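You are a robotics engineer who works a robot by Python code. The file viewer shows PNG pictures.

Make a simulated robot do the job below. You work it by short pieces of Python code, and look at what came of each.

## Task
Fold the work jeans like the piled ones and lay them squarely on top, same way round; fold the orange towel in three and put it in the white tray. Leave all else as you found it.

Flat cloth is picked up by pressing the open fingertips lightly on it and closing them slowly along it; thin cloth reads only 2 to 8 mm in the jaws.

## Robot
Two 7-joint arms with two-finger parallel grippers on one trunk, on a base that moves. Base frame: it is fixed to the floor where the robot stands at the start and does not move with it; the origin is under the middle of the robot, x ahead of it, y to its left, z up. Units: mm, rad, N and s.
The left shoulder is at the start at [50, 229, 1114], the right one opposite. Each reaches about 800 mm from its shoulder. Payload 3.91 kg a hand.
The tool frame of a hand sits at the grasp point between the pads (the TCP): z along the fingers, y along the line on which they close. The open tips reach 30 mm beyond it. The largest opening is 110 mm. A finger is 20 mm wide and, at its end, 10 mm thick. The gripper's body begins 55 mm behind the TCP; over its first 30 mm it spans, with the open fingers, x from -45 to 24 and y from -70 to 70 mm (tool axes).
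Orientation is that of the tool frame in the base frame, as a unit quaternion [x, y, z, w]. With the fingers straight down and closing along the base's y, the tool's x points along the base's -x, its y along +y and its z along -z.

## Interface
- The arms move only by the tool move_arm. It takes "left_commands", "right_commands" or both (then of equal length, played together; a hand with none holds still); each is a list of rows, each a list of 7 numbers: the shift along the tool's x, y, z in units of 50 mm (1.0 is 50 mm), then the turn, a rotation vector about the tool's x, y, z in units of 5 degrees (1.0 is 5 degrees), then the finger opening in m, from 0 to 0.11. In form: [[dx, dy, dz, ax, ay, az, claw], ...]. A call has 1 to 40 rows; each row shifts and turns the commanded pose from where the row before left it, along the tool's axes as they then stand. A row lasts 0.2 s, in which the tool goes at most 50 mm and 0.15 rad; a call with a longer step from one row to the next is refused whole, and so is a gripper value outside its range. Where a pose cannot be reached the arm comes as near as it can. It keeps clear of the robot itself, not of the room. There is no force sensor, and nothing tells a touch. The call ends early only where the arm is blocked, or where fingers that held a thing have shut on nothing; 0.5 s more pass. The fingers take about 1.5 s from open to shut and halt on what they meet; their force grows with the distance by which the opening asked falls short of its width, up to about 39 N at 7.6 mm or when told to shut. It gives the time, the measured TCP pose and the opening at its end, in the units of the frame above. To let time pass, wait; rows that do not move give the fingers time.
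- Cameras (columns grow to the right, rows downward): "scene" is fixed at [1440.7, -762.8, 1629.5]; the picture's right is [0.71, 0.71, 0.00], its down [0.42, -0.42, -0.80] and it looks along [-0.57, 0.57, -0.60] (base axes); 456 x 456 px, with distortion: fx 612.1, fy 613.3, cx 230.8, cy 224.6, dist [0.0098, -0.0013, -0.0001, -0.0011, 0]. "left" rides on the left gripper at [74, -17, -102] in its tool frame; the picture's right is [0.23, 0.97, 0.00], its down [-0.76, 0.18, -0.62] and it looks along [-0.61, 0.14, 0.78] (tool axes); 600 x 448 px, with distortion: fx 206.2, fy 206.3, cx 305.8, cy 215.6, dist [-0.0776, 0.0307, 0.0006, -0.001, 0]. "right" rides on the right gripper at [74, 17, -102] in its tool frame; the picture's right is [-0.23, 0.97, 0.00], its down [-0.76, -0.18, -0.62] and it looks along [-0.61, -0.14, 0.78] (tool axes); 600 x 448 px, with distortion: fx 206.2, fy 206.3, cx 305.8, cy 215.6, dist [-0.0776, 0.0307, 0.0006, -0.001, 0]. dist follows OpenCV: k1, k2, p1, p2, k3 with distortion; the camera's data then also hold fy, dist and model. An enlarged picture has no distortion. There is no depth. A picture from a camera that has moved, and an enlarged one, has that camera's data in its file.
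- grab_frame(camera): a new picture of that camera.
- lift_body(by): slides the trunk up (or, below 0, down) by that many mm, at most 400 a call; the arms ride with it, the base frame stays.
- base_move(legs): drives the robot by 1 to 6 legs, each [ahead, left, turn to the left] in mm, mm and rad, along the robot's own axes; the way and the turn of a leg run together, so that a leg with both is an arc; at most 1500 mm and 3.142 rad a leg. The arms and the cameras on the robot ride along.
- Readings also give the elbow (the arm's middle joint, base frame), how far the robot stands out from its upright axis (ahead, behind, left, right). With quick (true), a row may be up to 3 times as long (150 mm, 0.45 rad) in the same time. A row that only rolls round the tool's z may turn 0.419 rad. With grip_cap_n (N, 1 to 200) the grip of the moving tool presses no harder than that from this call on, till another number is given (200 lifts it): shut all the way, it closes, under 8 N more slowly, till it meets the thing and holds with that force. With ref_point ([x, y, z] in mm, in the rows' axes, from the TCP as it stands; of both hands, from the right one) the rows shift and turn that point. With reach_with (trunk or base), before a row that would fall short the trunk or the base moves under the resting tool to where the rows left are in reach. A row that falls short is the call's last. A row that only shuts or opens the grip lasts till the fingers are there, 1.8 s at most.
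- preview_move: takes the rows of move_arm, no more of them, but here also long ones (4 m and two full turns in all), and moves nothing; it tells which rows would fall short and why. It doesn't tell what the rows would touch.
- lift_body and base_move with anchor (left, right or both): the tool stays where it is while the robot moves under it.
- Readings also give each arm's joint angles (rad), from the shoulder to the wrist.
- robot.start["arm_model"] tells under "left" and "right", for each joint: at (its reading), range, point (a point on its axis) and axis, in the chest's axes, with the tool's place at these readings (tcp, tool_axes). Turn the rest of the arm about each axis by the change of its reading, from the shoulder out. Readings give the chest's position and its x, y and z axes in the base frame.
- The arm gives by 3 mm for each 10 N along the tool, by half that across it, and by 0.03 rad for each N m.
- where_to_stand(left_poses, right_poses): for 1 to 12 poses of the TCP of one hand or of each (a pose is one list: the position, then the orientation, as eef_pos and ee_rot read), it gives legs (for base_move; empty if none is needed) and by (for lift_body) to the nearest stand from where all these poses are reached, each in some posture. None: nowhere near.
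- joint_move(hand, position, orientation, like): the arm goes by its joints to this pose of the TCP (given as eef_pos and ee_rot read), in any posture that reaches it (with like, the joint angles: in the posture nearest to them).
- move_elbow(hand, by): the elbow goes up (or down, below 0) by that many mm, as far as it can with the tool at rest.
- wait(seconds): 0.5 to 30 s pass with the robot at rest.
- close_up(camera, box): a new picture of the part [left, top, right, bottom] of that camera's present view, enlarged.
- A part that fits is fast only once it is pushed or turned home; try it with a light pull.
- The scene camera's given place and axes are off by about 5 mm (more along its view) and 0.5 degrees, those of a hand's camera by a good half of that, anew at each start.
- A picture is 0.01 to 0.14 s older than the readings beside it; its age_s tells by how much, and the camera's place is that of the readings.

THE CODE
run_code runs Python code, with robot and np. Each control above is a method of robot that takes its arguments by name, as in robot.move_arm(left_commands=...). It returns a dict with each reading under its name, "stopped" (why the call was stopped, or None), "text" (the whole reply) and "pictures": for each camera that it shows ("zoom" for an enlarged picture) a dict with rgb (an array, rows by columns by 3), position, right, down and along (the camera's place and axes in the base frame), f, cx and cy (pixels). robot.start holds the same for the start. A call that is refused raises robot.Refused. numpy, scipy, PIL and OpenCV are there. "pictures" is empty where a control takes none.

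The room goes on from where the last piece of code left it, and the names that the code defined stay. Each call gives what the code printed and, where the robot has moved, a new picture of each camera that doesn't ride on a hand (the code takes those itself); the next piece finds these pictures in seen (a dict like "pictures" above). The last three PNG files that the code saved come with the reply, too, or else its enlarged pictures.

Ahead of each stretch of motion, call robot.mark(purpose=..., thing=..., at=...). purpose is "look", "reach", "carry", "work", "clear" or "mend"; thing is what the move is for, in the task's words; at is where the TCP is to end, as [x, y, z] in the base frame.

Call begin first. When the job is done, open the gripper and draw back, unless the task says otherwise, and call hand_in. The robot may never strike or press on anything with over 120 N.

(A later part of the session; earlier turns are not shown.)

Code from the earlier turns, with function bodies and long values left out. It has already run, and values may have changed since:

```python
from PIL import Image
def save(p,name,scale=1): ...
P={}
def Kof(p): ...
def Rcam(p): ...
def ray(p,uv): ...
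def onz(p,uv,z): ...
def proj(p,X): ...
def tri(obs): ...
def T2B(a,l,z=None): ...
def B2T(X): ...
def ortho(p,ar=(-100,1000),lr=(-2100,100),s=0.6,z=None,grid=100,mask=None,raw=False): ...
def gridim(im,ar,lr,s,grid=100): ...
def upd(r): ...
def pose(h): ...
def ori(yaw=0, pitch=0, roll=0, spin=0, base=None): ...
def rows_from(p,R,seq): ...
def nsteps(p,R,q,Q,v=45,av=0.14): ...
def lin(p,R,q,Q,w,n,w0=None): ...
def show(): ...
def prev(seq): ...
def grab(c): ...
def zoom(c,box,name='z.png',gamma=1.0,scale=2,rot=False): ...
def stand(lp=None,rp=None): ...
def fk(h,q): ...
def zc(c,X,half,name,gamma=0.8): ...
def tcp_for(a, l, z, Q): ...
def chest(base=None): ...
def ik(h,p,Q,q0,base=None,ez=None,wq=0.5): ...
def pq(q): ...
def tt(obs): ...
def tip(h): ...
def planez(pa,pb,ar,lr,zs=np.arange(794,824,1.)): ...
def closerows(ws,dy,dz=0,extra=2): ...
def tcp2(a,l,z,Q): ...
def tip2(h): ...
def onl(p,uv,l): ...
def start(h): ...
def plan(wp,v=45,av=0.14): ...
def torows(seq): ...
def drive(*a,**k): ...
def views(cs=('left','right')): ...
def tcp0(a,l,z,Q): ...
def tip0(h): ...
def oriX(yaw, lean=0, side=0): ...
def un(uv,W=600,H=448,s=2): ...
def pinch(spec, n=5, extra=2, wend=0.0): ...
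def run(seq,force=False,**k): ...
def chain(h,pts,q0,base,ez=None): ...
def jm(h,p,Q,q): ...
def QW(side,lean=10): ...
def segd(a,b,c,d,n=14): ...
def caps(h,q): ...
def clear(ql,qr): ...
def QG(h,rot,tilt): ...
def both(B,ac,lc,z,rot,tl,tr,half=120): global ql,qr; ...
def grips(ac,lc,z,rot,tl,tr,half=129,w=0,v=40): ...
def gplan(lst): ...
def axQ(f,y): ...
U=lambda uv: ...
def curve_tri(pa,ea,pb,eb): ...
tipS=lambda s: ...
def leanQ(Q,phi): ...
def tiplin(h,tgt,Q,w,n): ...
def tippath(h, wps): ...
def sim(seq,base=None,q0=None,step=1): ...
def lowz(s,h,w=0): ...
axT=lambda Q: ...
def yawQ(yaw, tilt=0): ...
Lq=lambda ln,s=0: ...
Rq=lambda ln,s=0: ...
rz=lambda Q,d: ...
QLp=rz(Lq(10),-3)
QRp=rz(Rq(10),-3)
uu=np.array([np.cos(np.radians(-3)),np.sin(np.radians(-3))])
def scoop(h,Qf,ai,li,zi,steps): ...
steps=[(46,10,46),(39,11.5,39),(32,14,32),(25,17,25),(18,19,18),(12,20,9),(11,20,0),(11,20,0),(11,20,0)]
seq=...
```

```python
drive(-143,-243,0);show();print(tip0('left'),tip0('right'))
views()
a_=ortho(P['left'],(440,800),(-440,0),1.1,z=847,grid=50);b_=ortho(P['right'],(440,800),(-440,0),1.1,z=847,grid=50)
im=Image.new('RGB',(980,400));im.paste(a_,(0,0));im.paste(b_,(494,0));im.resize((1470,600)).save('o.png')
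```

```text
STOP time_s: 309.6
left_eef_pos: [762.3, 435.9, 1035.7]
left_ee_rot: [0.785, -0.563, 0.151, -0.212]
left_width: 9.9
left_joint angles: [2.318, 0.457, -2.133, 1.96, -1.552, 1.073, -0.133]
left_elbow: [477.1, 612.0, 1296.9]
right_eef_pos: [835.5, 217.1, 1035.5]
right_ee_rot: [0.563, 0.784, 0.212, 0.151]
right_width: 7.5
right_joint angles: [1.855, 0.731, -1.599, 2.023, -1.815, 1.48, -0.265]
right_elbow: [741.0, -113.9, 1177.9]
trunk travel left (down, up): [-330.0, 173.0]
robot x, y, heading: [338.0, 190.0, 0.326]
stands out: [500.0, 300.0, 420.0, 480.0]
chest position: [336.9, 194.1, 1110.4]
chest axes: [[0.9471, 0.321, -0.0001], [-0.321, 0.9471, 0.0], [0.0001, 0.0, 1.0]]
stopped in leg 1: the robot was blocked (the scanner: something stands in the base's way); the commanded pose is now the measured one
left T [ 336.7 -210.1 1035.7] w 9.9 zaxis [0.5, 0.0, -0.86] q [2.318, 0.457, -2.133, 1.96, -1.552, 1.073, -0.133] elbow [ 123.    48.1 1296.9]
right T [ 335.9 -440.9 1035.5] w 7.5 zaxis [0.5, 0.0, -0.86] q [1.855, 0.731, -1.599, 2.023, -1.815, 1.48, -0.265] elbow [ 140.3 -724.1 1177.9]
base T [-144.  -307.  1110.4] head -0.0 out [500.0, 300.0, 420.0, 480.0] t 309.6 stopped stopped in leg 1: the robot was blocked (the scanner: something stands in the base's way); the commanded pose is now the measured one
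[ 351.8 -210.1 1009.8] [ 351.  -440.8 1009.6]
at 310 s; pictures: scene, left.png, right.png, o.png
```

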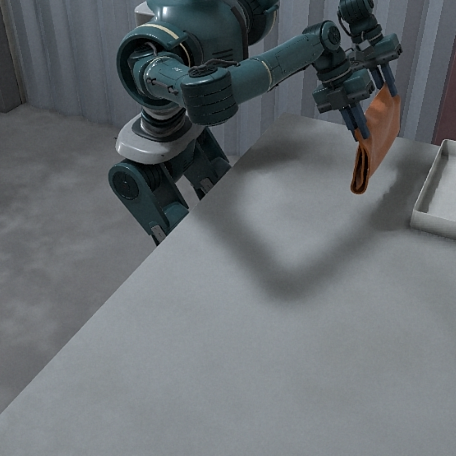

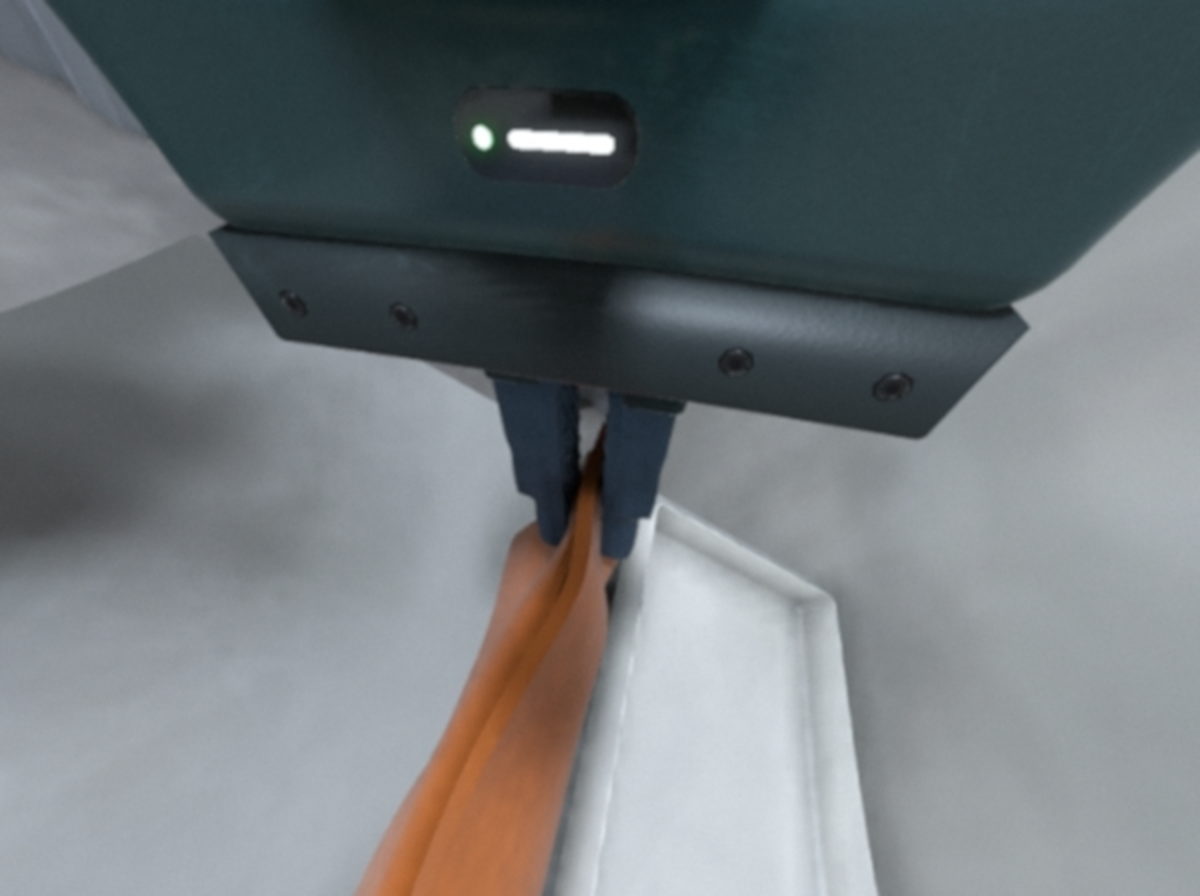

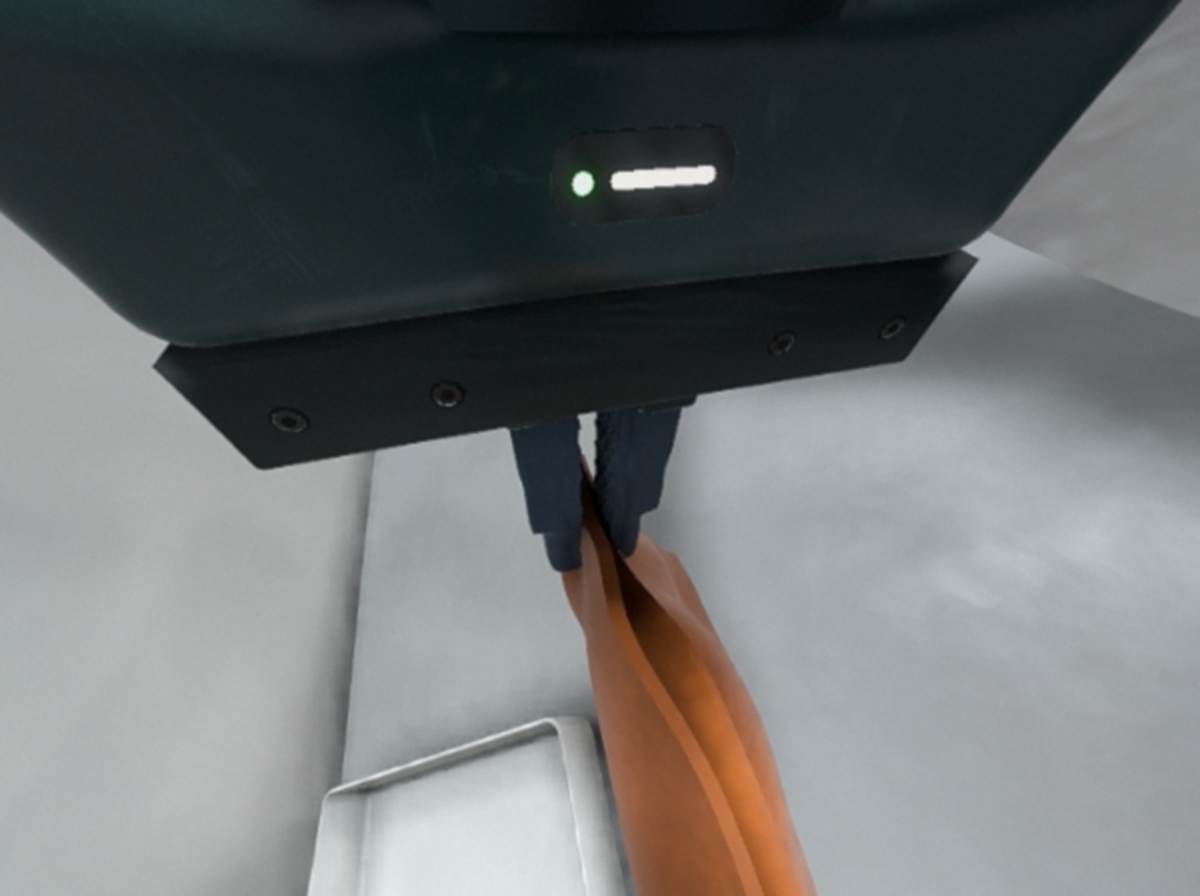

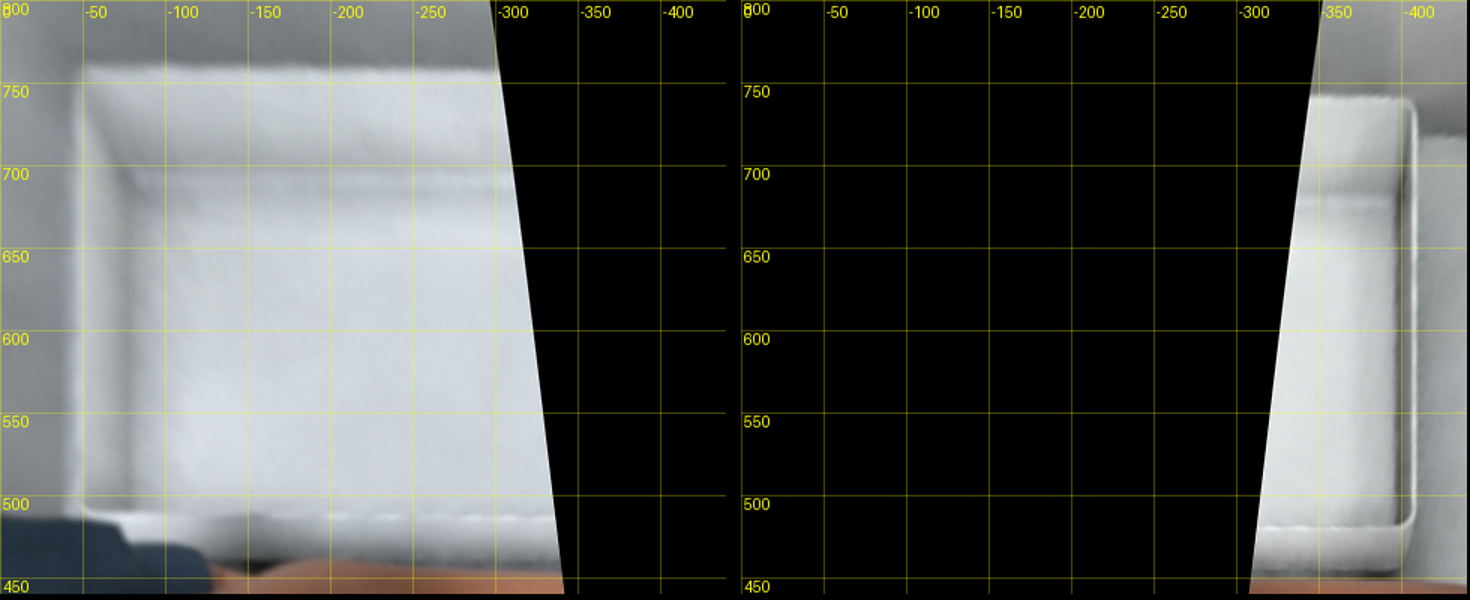

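```python
lc=-240;hf=115
def both(wps): return {'left':tippath('left',[((a,lc+hf,z),Lq(ln),w,n) for a,z,ln,w,n in wps]),'right':tippath('right',[((a,lc-hf,z),Rq(ln),w,n) for a,z,ln,w,n in wps])}
full=both([(540,1010,50,0,7),(664,985,65,0,5),(664,950,65,0,2),(625,922,55,0,3),(575,878,40,0,3),(536,815,24,0,4)])
sim(full,step=2);print(prev(full)['text'])
print([lowz(s,'right',10) for s in full['right'][-10:]])
```

```text
0 l [379, -198, 1010] [2.3, 0.47, -2.16, 1.92, -1.62, 1.04, -0.16] e0 ez1291 | r [378, -429, 1010] [1.84, 0.67, -1.61, 1.95, -1.88, 1.44, -0.27] e0 ez1178 |  (39, 209)
2 l [432, -174, 1010] [2.25, 0.5, -2.21, 1.81, -1.74, 0.95, -0.2] e0 ez1277 | r [432, -404, 1010] [1.81, 0.56, -1.64, 1.78, -2.0, 1.36, -0.29] e0 ez1174 |  (38, 233)
4 l [486, -149, 1010] [2.19, 0.5, -2.25, 1.68, -1.85, 0.85, -0.24] e0 ez1262 | r [486, -380, 1010] [1.78, 0.44, -1.67, 1.59, -2.11, 1.27, -0.3] e0 ez1168 |  (38, 251)
6 l [540, -125, 1010] [2.11, 0.49, -2.27, 1.52, -1.95, 0.74, -0.27] e0 ez1244 | r [540, -355, 1010] [1.74, 0.3, -1.69, 1.36, -2.21, 1.15, -0.33] e0 ez1158 |  (38, 255)
8 l [590, -125, 1000] [2.0, 0.42, -2.26, 1.34, -2.09, 0.64, -0.2] e0 ez1218 | r [590, -355, 1000] [1.68, 0.23, -1.72, 1.17, -2.32, 1.0, -0.33] e0 ez1142 |  (38, 248)
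10 l [639, -125, 990] [1.87, 0.34, -2.25, 1.1, -2.22, 0.53, -0.14] e0 ez1186 | r [639, -355, 990] [1.62, 0.12, -1.75, 0.9, -2.42, 0.82, -0.34] e0 ez1121 |  (38, 235)
12 l [664, -125, 968] [1.76, 0.28, -2.23, 0.93, -2.33, 0.46, -0.08] e0 ez1155 | r [664, -355, 968] [1.55, 0.03, -1.77, 0.69, -2.48, 0.69, -0.33] e0 ez1100 |  (38, 222)
14 l [651, -125, 941] [1.75, 0.29, -2.24, 0.98, -2.3, 0.48, -0.09] e0 ez1151 | r [651, -355, 941] [1.53, 0.05, -1.77, 0.75, -2.46, 0.73, -0.33] e0 ez1093 |  (38, 226)
16 l [625, -125, 922] [1.79, 0.32, -2.27, 1.07, -2.12, 0.53, -0.22] e0 ez1162 | r [625, -355, 922] [1.54, 0.1, -1.76, 0.87, -2.35, 0.82, -0.38] e0 ez1096 |  (38, 233)
18 l [592, -125, 893] [1.79, 0.35, -2.25, 1.13, -1.87, 0.61, -0.43] e0 ez1164 | r [592, -355, 893] [1.53, 0.14, -1.73, 0.94, -2.19, 0.93, -0.49] e0 ez1094 |  (38, 237)
20 l [565, -125, 862] [1.76, 0.36, -2.21, 1.13, -1.69, 0.7, -0.61] e0 ez1154 | r [565, -355, 862] [1.5, 0.14, -1.7, 0.93, -2.06, 1.01, -0.58] e0 ez1086 |  (38, 236)
22 l [546, -125, 831] [1.7, 0.35, -2.17, 1.07, -1.55, 0.78, -0.75] e0 ez1137 | r [546, -355, 831] [1.46, 0.11, -1.68, 0.86, -1.96, 1.07, -0.68] e0 ez1074 |  (38, 232)
23 l [536, -125, 815] [1.67, 0.34, -2.15, 1.03, -1.5, 0.83, -0.82] e0 ez1128 | r [536, -355, 815] [1.44, 0.09, -1.66, 0.81, -1.91, 1.1, -0.74] e0 ez1067 |  (38, 228)
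every row is in reach
every row is in reach
[(919, 993, np.float64(927.5)), (916, 990, np.float64(918.6)), (913, 987, np.float64(909.7)), (908, 980, np.float64(895.8)), (903, 973, np.float64(882.1)), (898, 965, np.float64(868.4)), (890, 954, np.float64(853.4)), (881, 942, np.float64(838.6)), (873, 930, np.float64(823.7)), (864, 918, np.float64(808.9))]
at 310 s; pictures: scene
```

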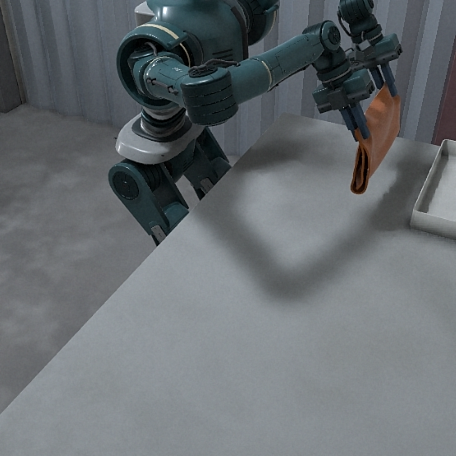

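```python
lc=-233
full=both([(540,1010,50,0,7),(676,985,65,0,5),(677,965,65,0,1),(677,945,65,0,1),(638,922,55,0,3),(590,878,40,0,3),(550,815,26,0,4)])
print(prev(full)['text'])
seq={h:full[h][:13] for h in full}
run(seq);views()
ZS=zoom('scene',[356,60,456,260],'z.png',0.8,2.2)
```

```text
every row is in reach
every row is in reach
left err [-0.2 -0.5 -0.3] [-0.2 -0.1  0. ] w 9.6 q [1.68, 0.27, -2.1, 0.82, -2.28, 0.46, -0.27]
right err [ 0.2  0.1 -1.1] [ 0.5 -0.  -0.2] w 7.5 q [1.51, -0.09, -1.72, 0.45, -2.41, 0.62, -0.48]
at 315 s; pictures: scene, left.png, right.png, z.png
```

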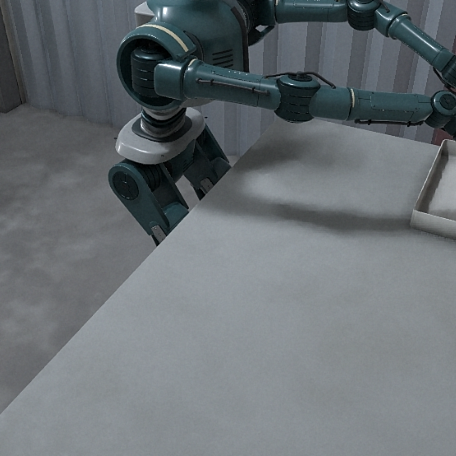

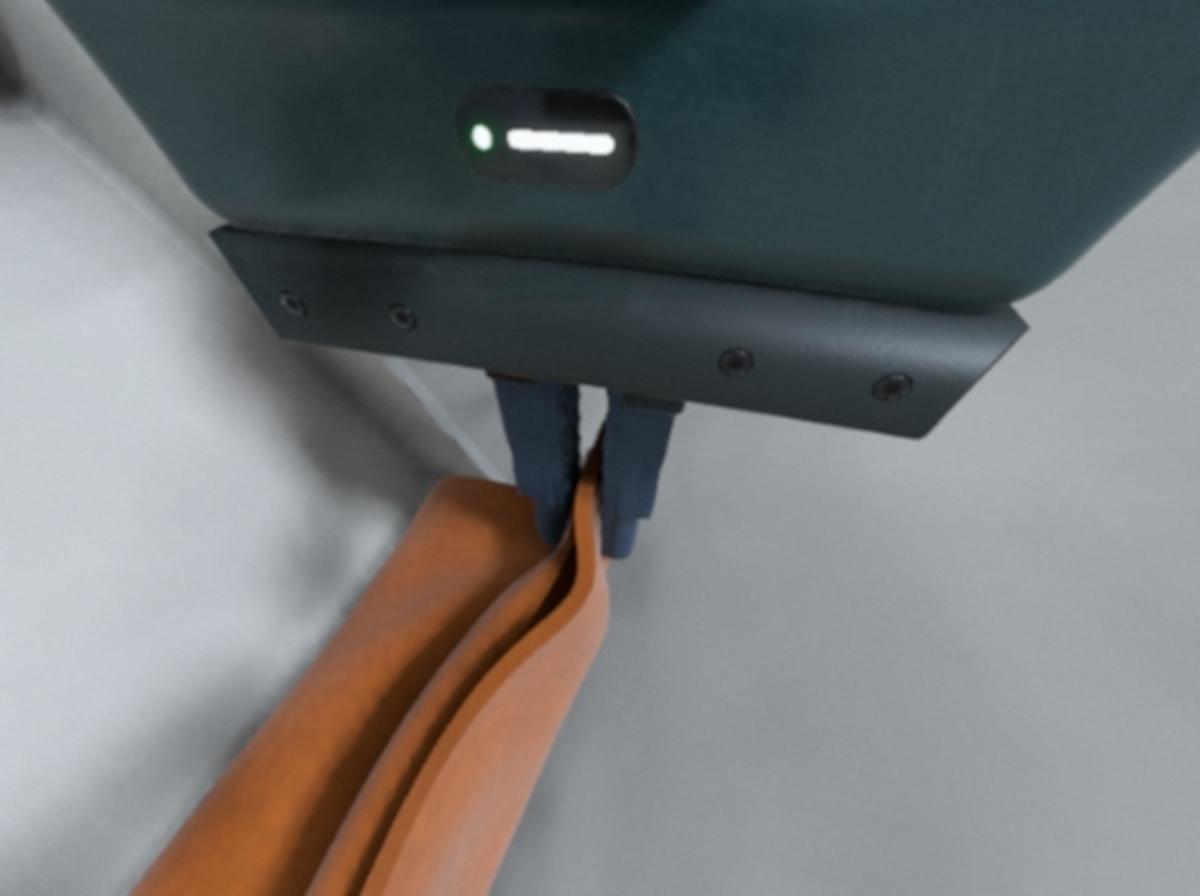

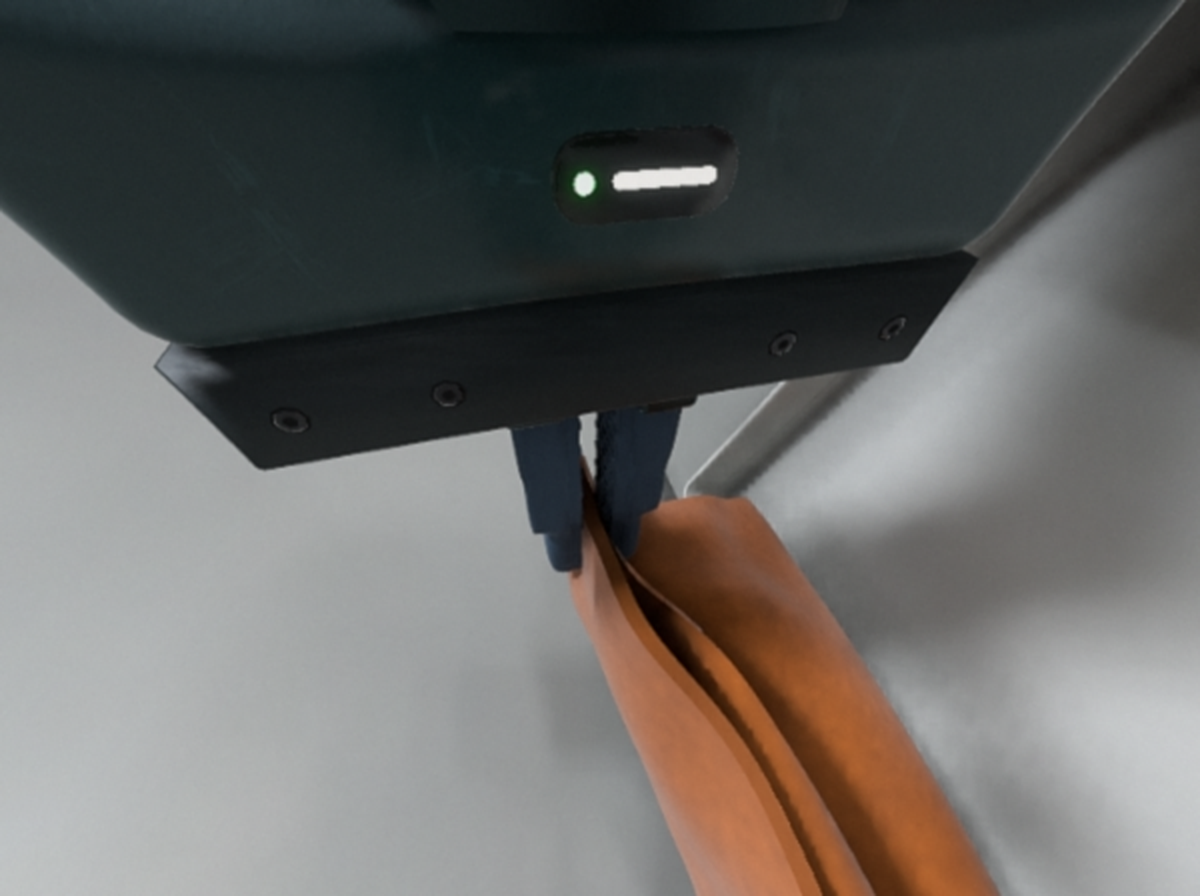

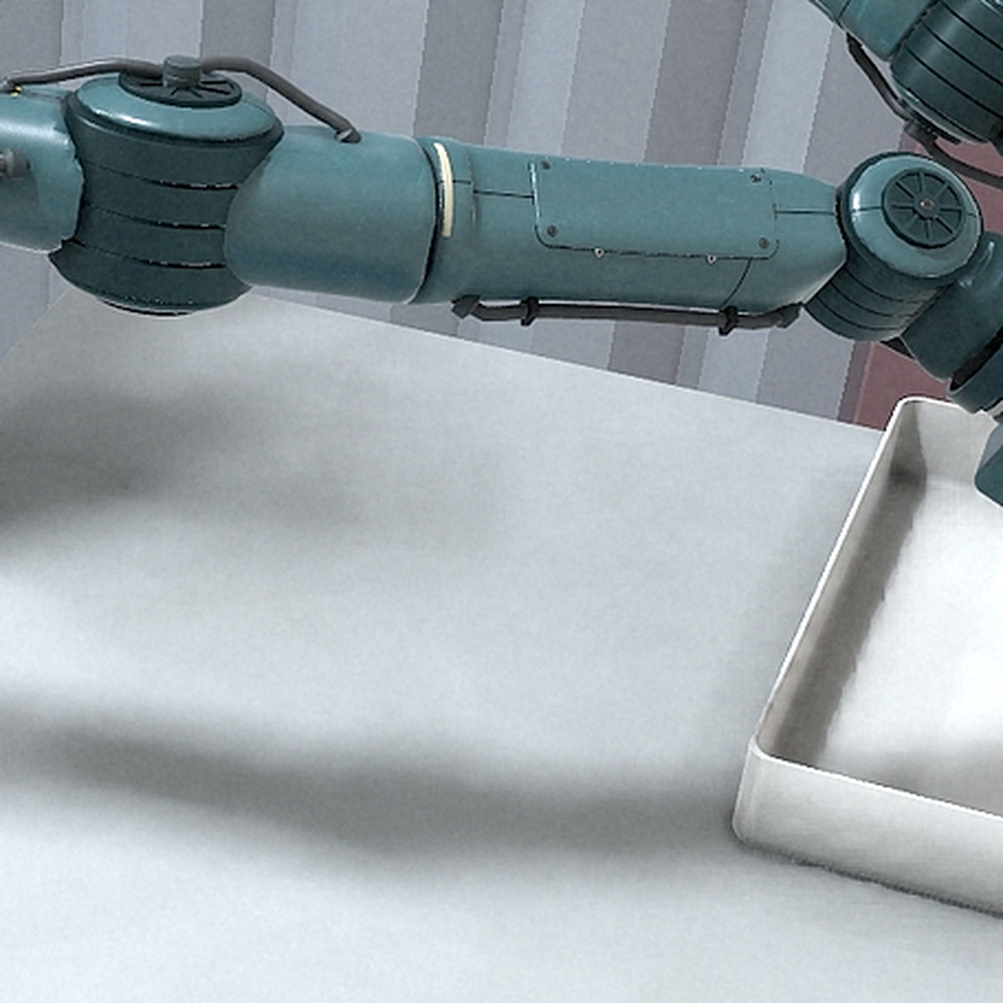

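```python
print([onl(P['left'],un((443,478)),l) for l in(-90,-95,-100)])
print([onl(P['right'],un((748,499)),l) for l in(-368,-373,-378)])
print('rim corner r',B2T(onz(P['right'],un((686,490)),847)),'left rim',B2T(onz(P['left'],un((490,470)),847)),B2T(onz(P['left'],un((40,112)),847)))
print([B2T(onz(P['left'],un(uv),828)) for uv in[(443,478),(330,640),(140,890)]],[B2T(onz(P['right'],un(uv),828)) for uv in[(748,499),(860,660),(995,890)]])
```

```text
[array([672.6, -90. , 878. ]), array([667.4, -95. , 885.7]), array([ 662.2, -100. ,  893.5])]
[array([ 677.8, -368. ,  864.8]), array([ 683.8, -373. ,  855.7]), array([ 689.7, -378. ,  846.5])]
rim corner r [ 728.3 -413.3  847. ] left rim [723.6 -39.  847. ] [509.8 -75.5 847. ]
[array([706.3, -57.7, 828. ]), array([ 693.8, -169. ,  828. ]), array([ 682.2, -252.8,  828. ])] [array([ 701.9, -388.1,  828. ]), array([ 691.2, -286.7,  828. ]), array([ 694. , -211.5,  828. ])]
at 315 s; pictures: none, as the robot has not moved
```

```python
seq=both([(677,938,65,0,2),(645,912,55,0,3),(595,872,40,0,3),(550,820,26,0,4)])
run(seq);views()
ZS=zoom('scene',[376,130,456,260],'z.png',0.9,2.2)
```

```text
left err [ 0.2 -0.   0.5] [-0.  -0.1 -0.1] w 9.6 q [1.62, 0.35, -2.05, 0.97, -1.58, 0.85, -0.84]
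right err [-0.1  0.5 -0.1] [ 0.2 -0.1  0.1] w 7.2 q [1.42, 0.03, -1.61, 0.72, -1.96, 1.09, -0.78]
at 318 s; pictures: scene, left.png, right.png, z.png
```

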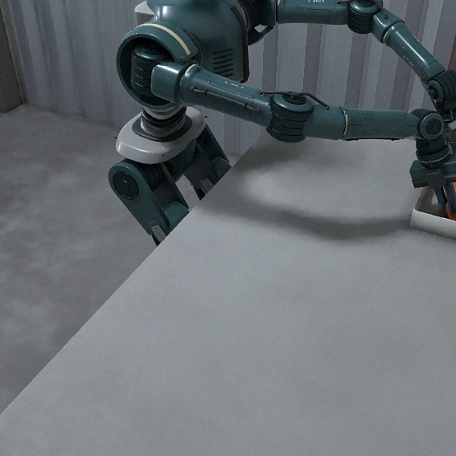

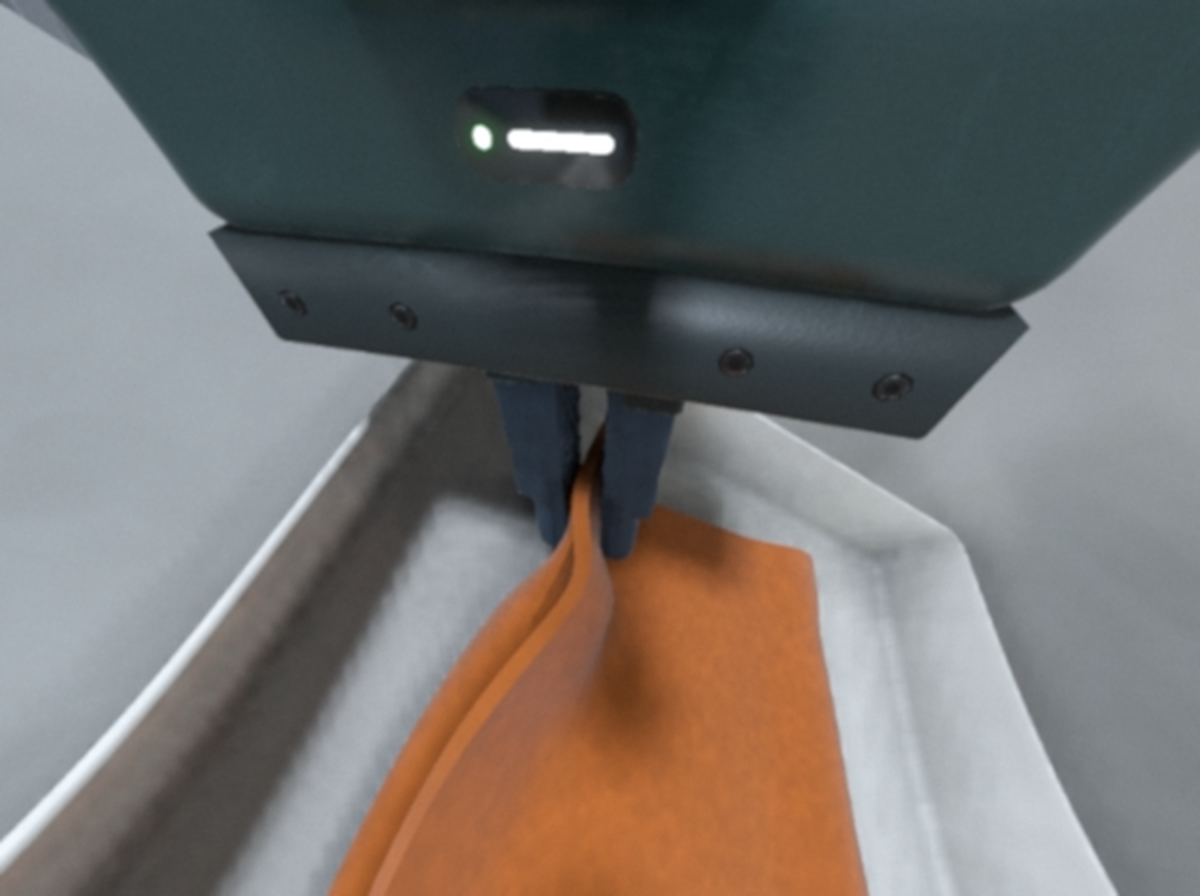

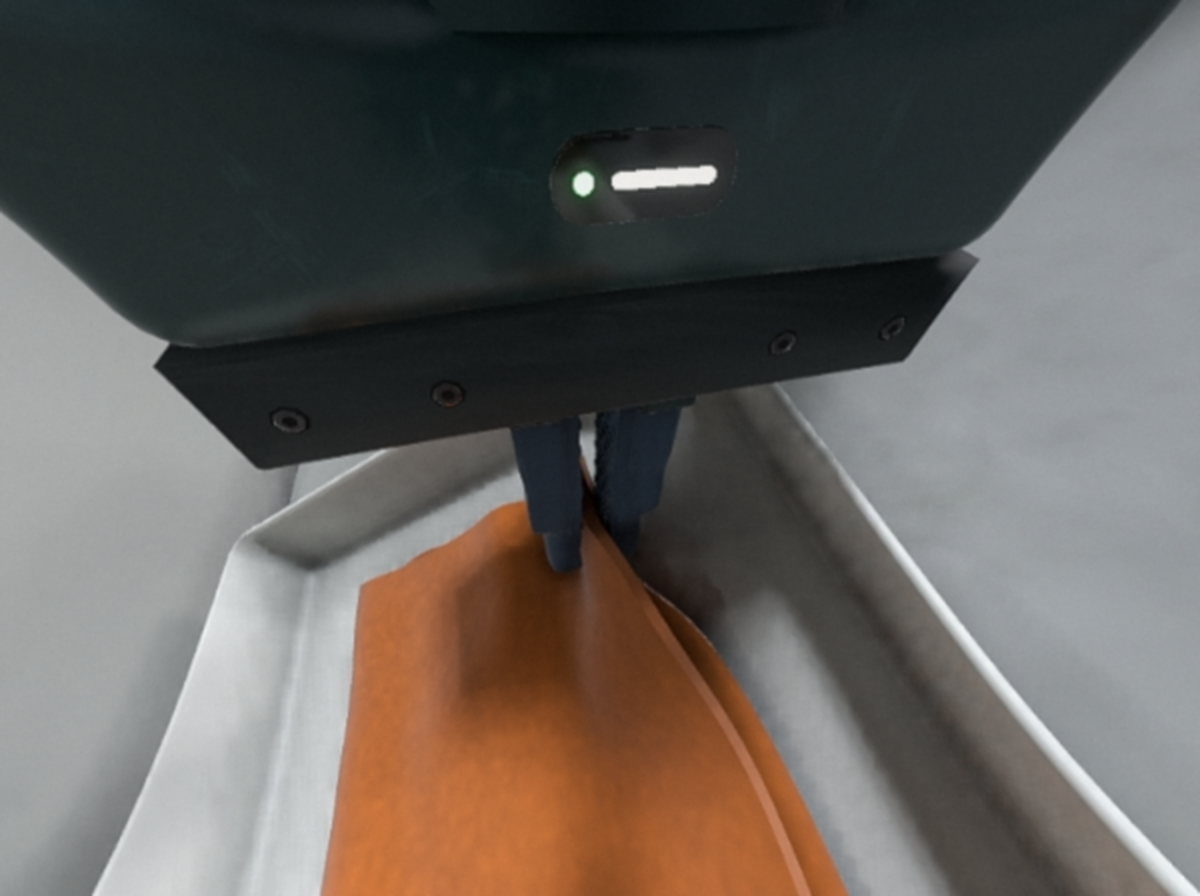

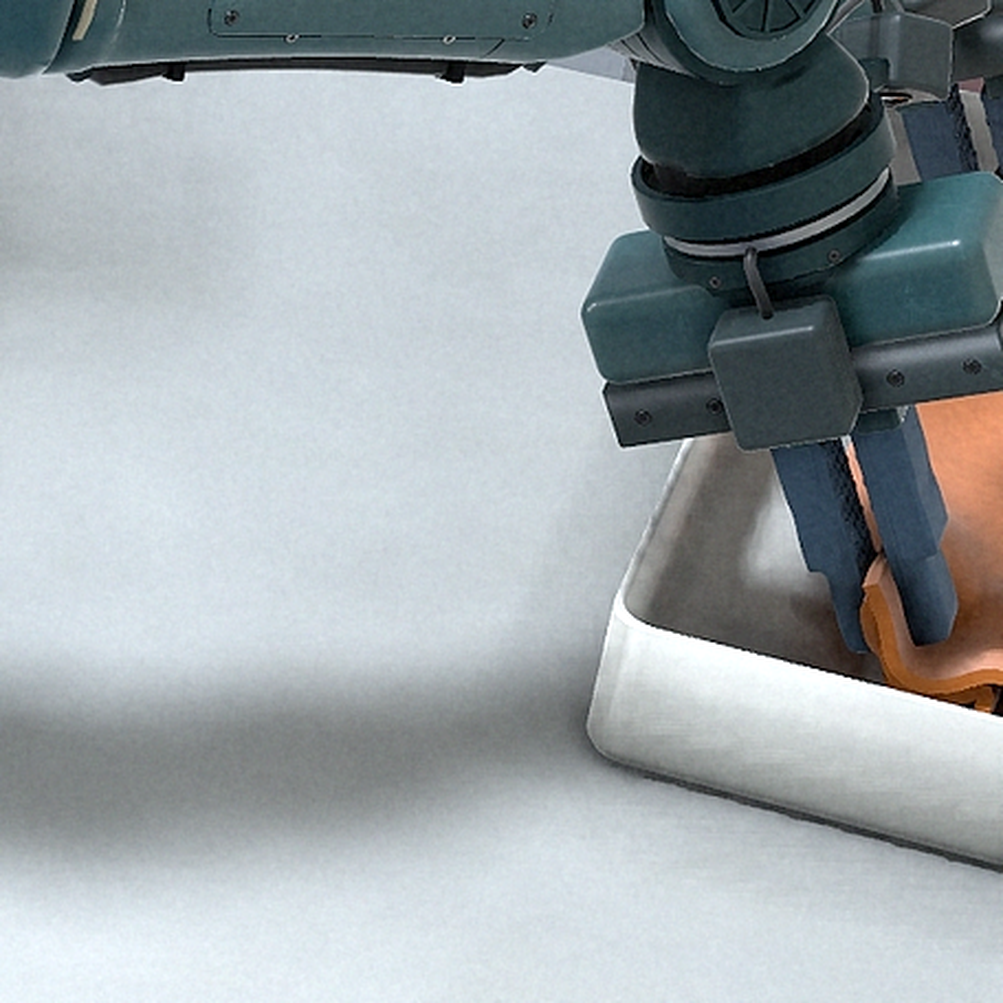

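```python
ZS=zoom('scene',[426,195,456,230],'z.png',0.7,2)
a_=ortho(P['left'],(470,780),(-260,-30),2.2,z=818,grid=50);b_=ortho(P['right'],(470,780),(-430,-200),2.2,z=818,grid=50)
im=Image.new('RGB',(1022,682));im.paste(a_,(0,0));im.paste(b_,(516,0));im.save('o.png')
ZR=zoom('right',[280,60,460,230],'z2.png',0.8,2,rot=True)
```

```text
at 318 s; pictures: z.png, o.png, z2.png
```

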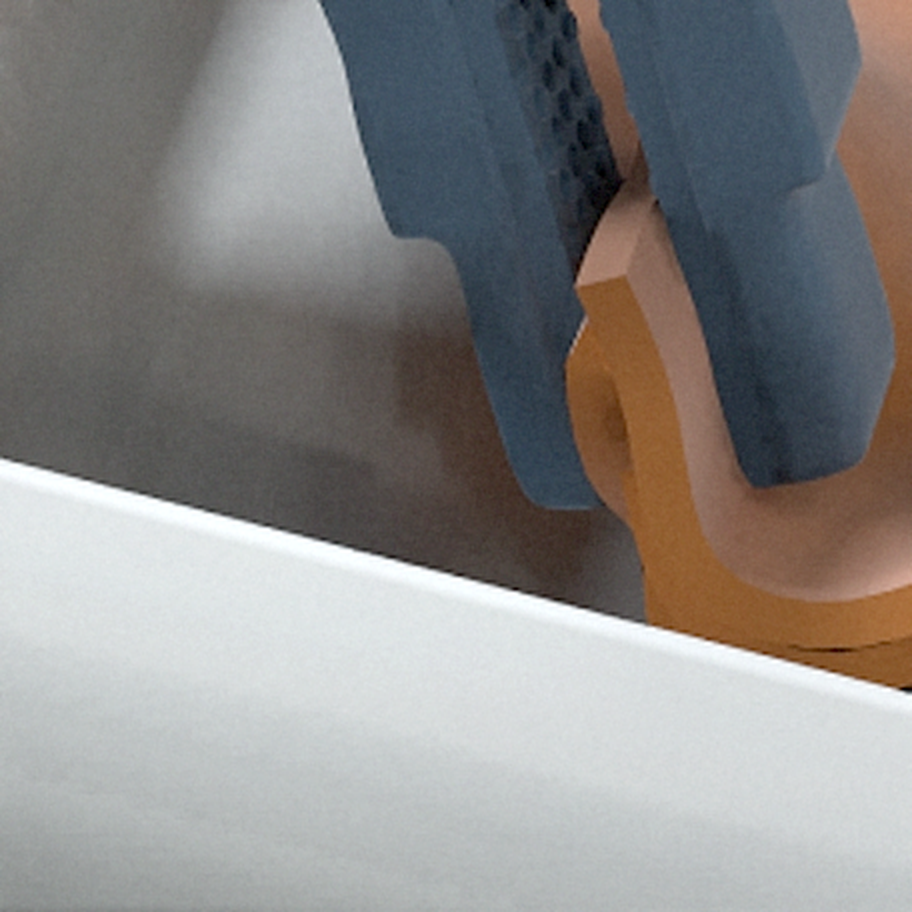

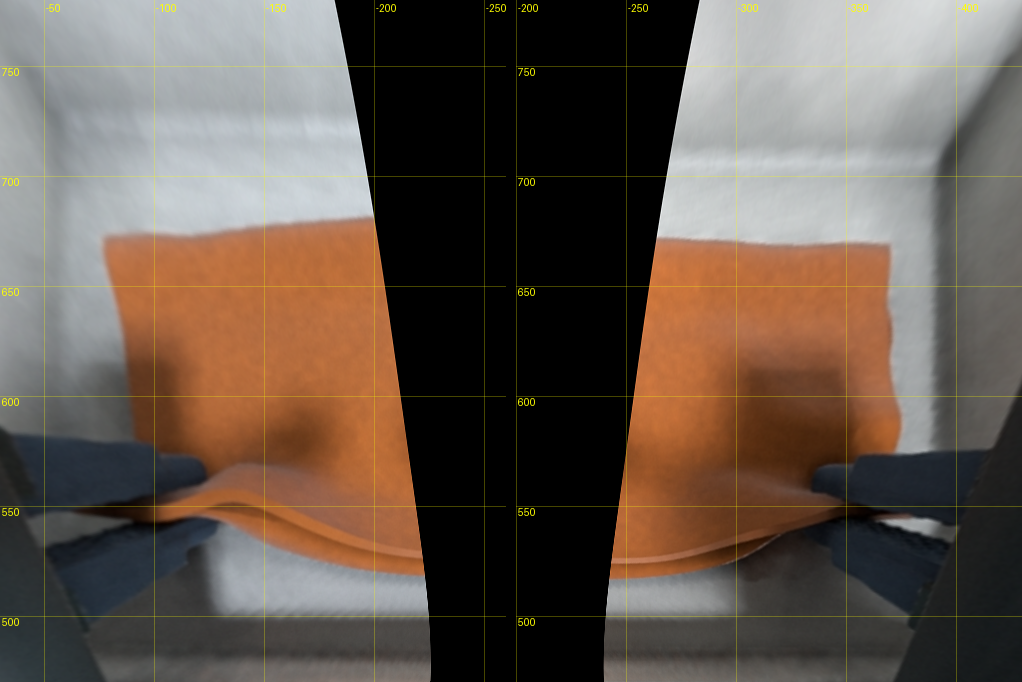

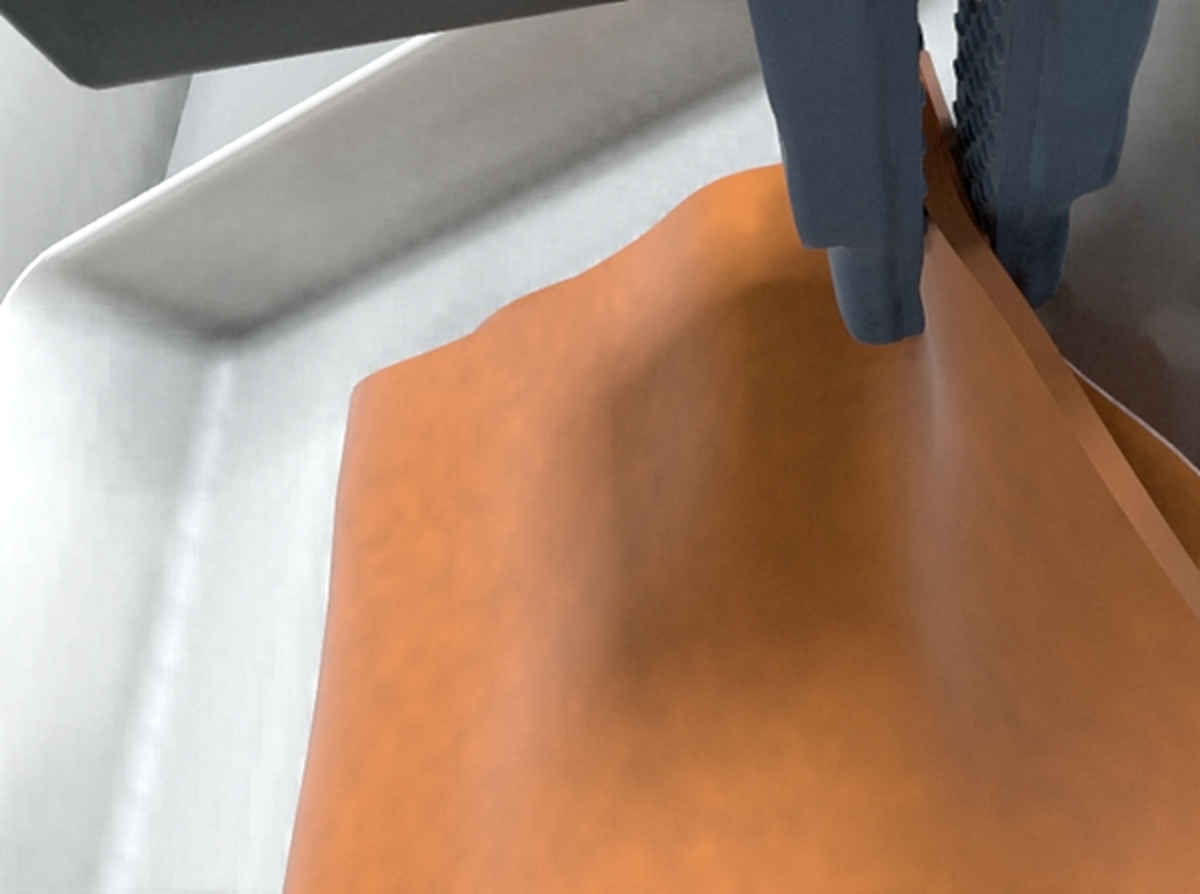

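```python
seq=both([(538,834,22,0,2),(532,822,20,0,2)])
print([lowz(s,'right',10) for s in seq['right']])
run(seq);P['left']=grab('left');P['right']=grab('right')
ZS=zoom('scene',[406,180,456,240],'z.png',0.7,2)
a_=ortho(P['left'],(470,780),(-260,-30),2.2,z=818,grid=50);b_=ortho(P['right'],(470,780),(-430,-200),2.2,z=818,grid=50)
im=Image.new('RGB',(1022,682));im.paste(a_,(0,0));im.paste(b_,(516,0));im.save('o.png')
ZR=zoom('right',[280,60,460,230],'z2.png',0.8,2,rot=True)
```

```text
[(876, 930, np.float64(820.9)), (887, 938, np.float64(828.4)), (882, 932, np.float64(822.6)), (878, 927, np.float64(816.9))]
left err [ 0.8 -0.1  0.8] [ 0.1  0.2 -0. ] w 9.6 q [1.62, 0.35, -2.02, 0.96, -1.5, 0.96, -0.92]
right err [-0.5  1.  -0.3] [ 0.  -0.   0.1] w 7.2 q [1.43, 0.03, -1.58, 0.7, -1.89, 1.18, -0.82]
at 319 s; pictures: scene, z.png, o.png, z2.png
```

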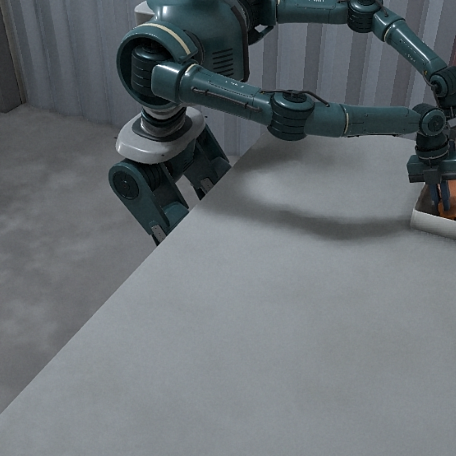

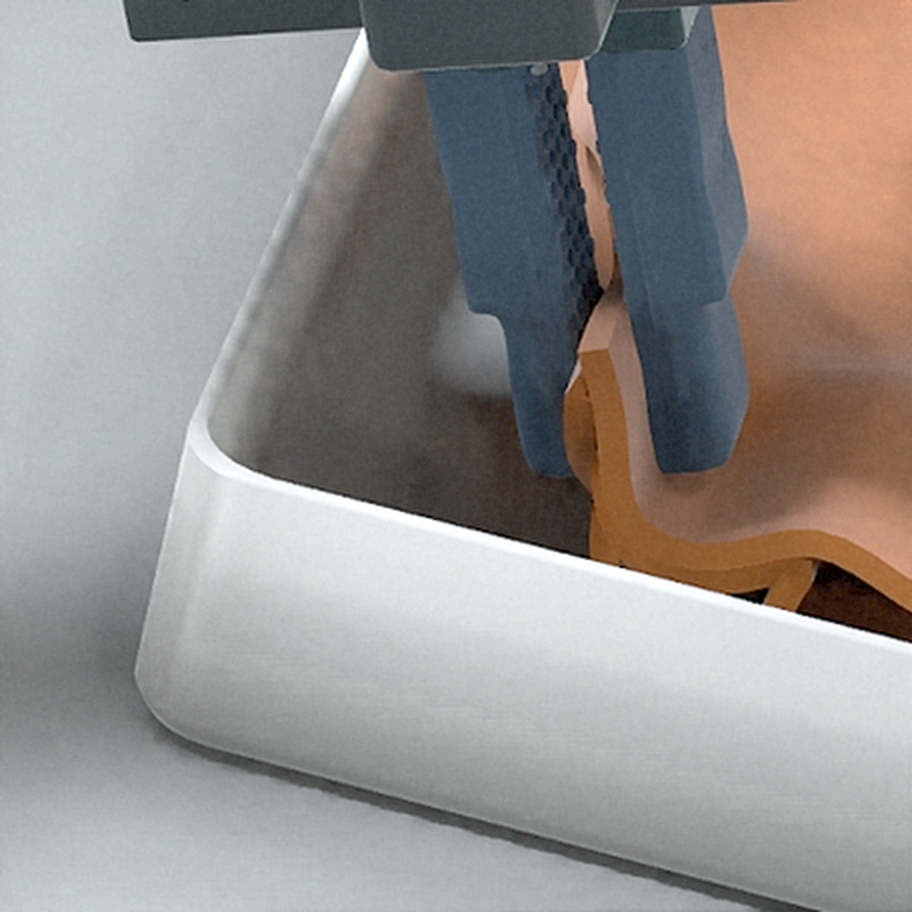

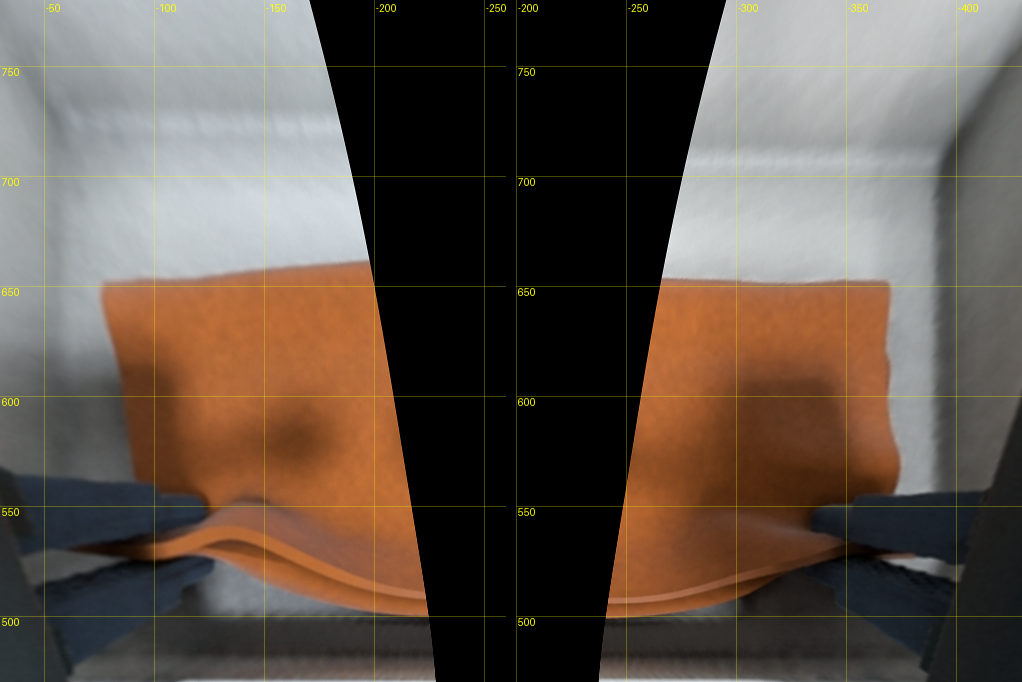

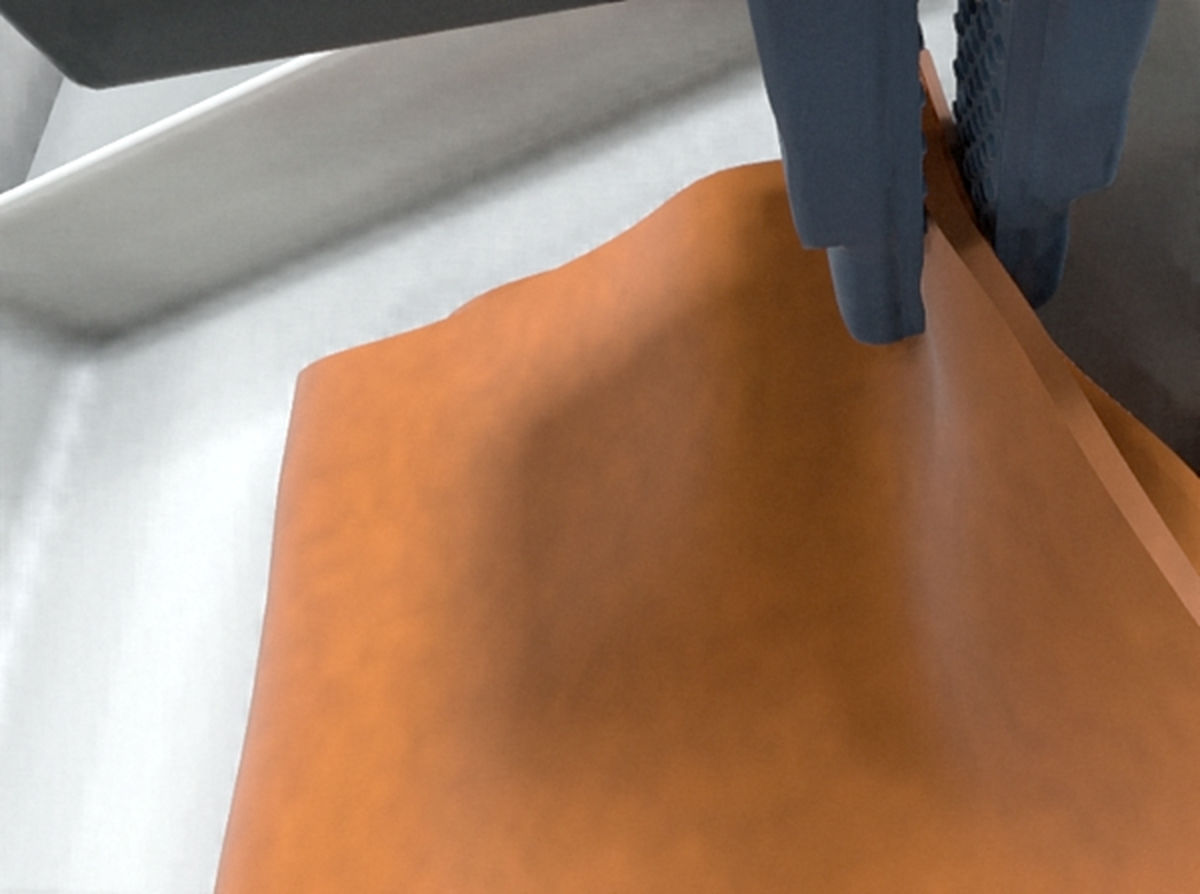

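```python
robot.mark(purpose='clear',thing='folded orange towel in the white tray',at=T2B(520,-233,950).tolist())
seq=both([(536,824,20,.028,3),(528,850,20,.034,2),(545,925,28,.04,3)])
run(seq);views()
ZS=zoom('scene',[396,150,456,240],'z.png',0.7,2.2)
```

```text
left err [0.1 0.  0.4] [ 0.  -0.3  0.1] w 40.6 q [1.83, 0.42, -2.03, 1.12, -1.53, 0.98, -0.83]
right err [ 0.1  0.2 -0.1] [ 0.4 -0.   0.1] w 40.3 q [1.59, 0.11, -1.56, 0.9, -1.92, 1.25, -0.73]
at 321 s; pictures: scene, left.png, right.png, z.png
```

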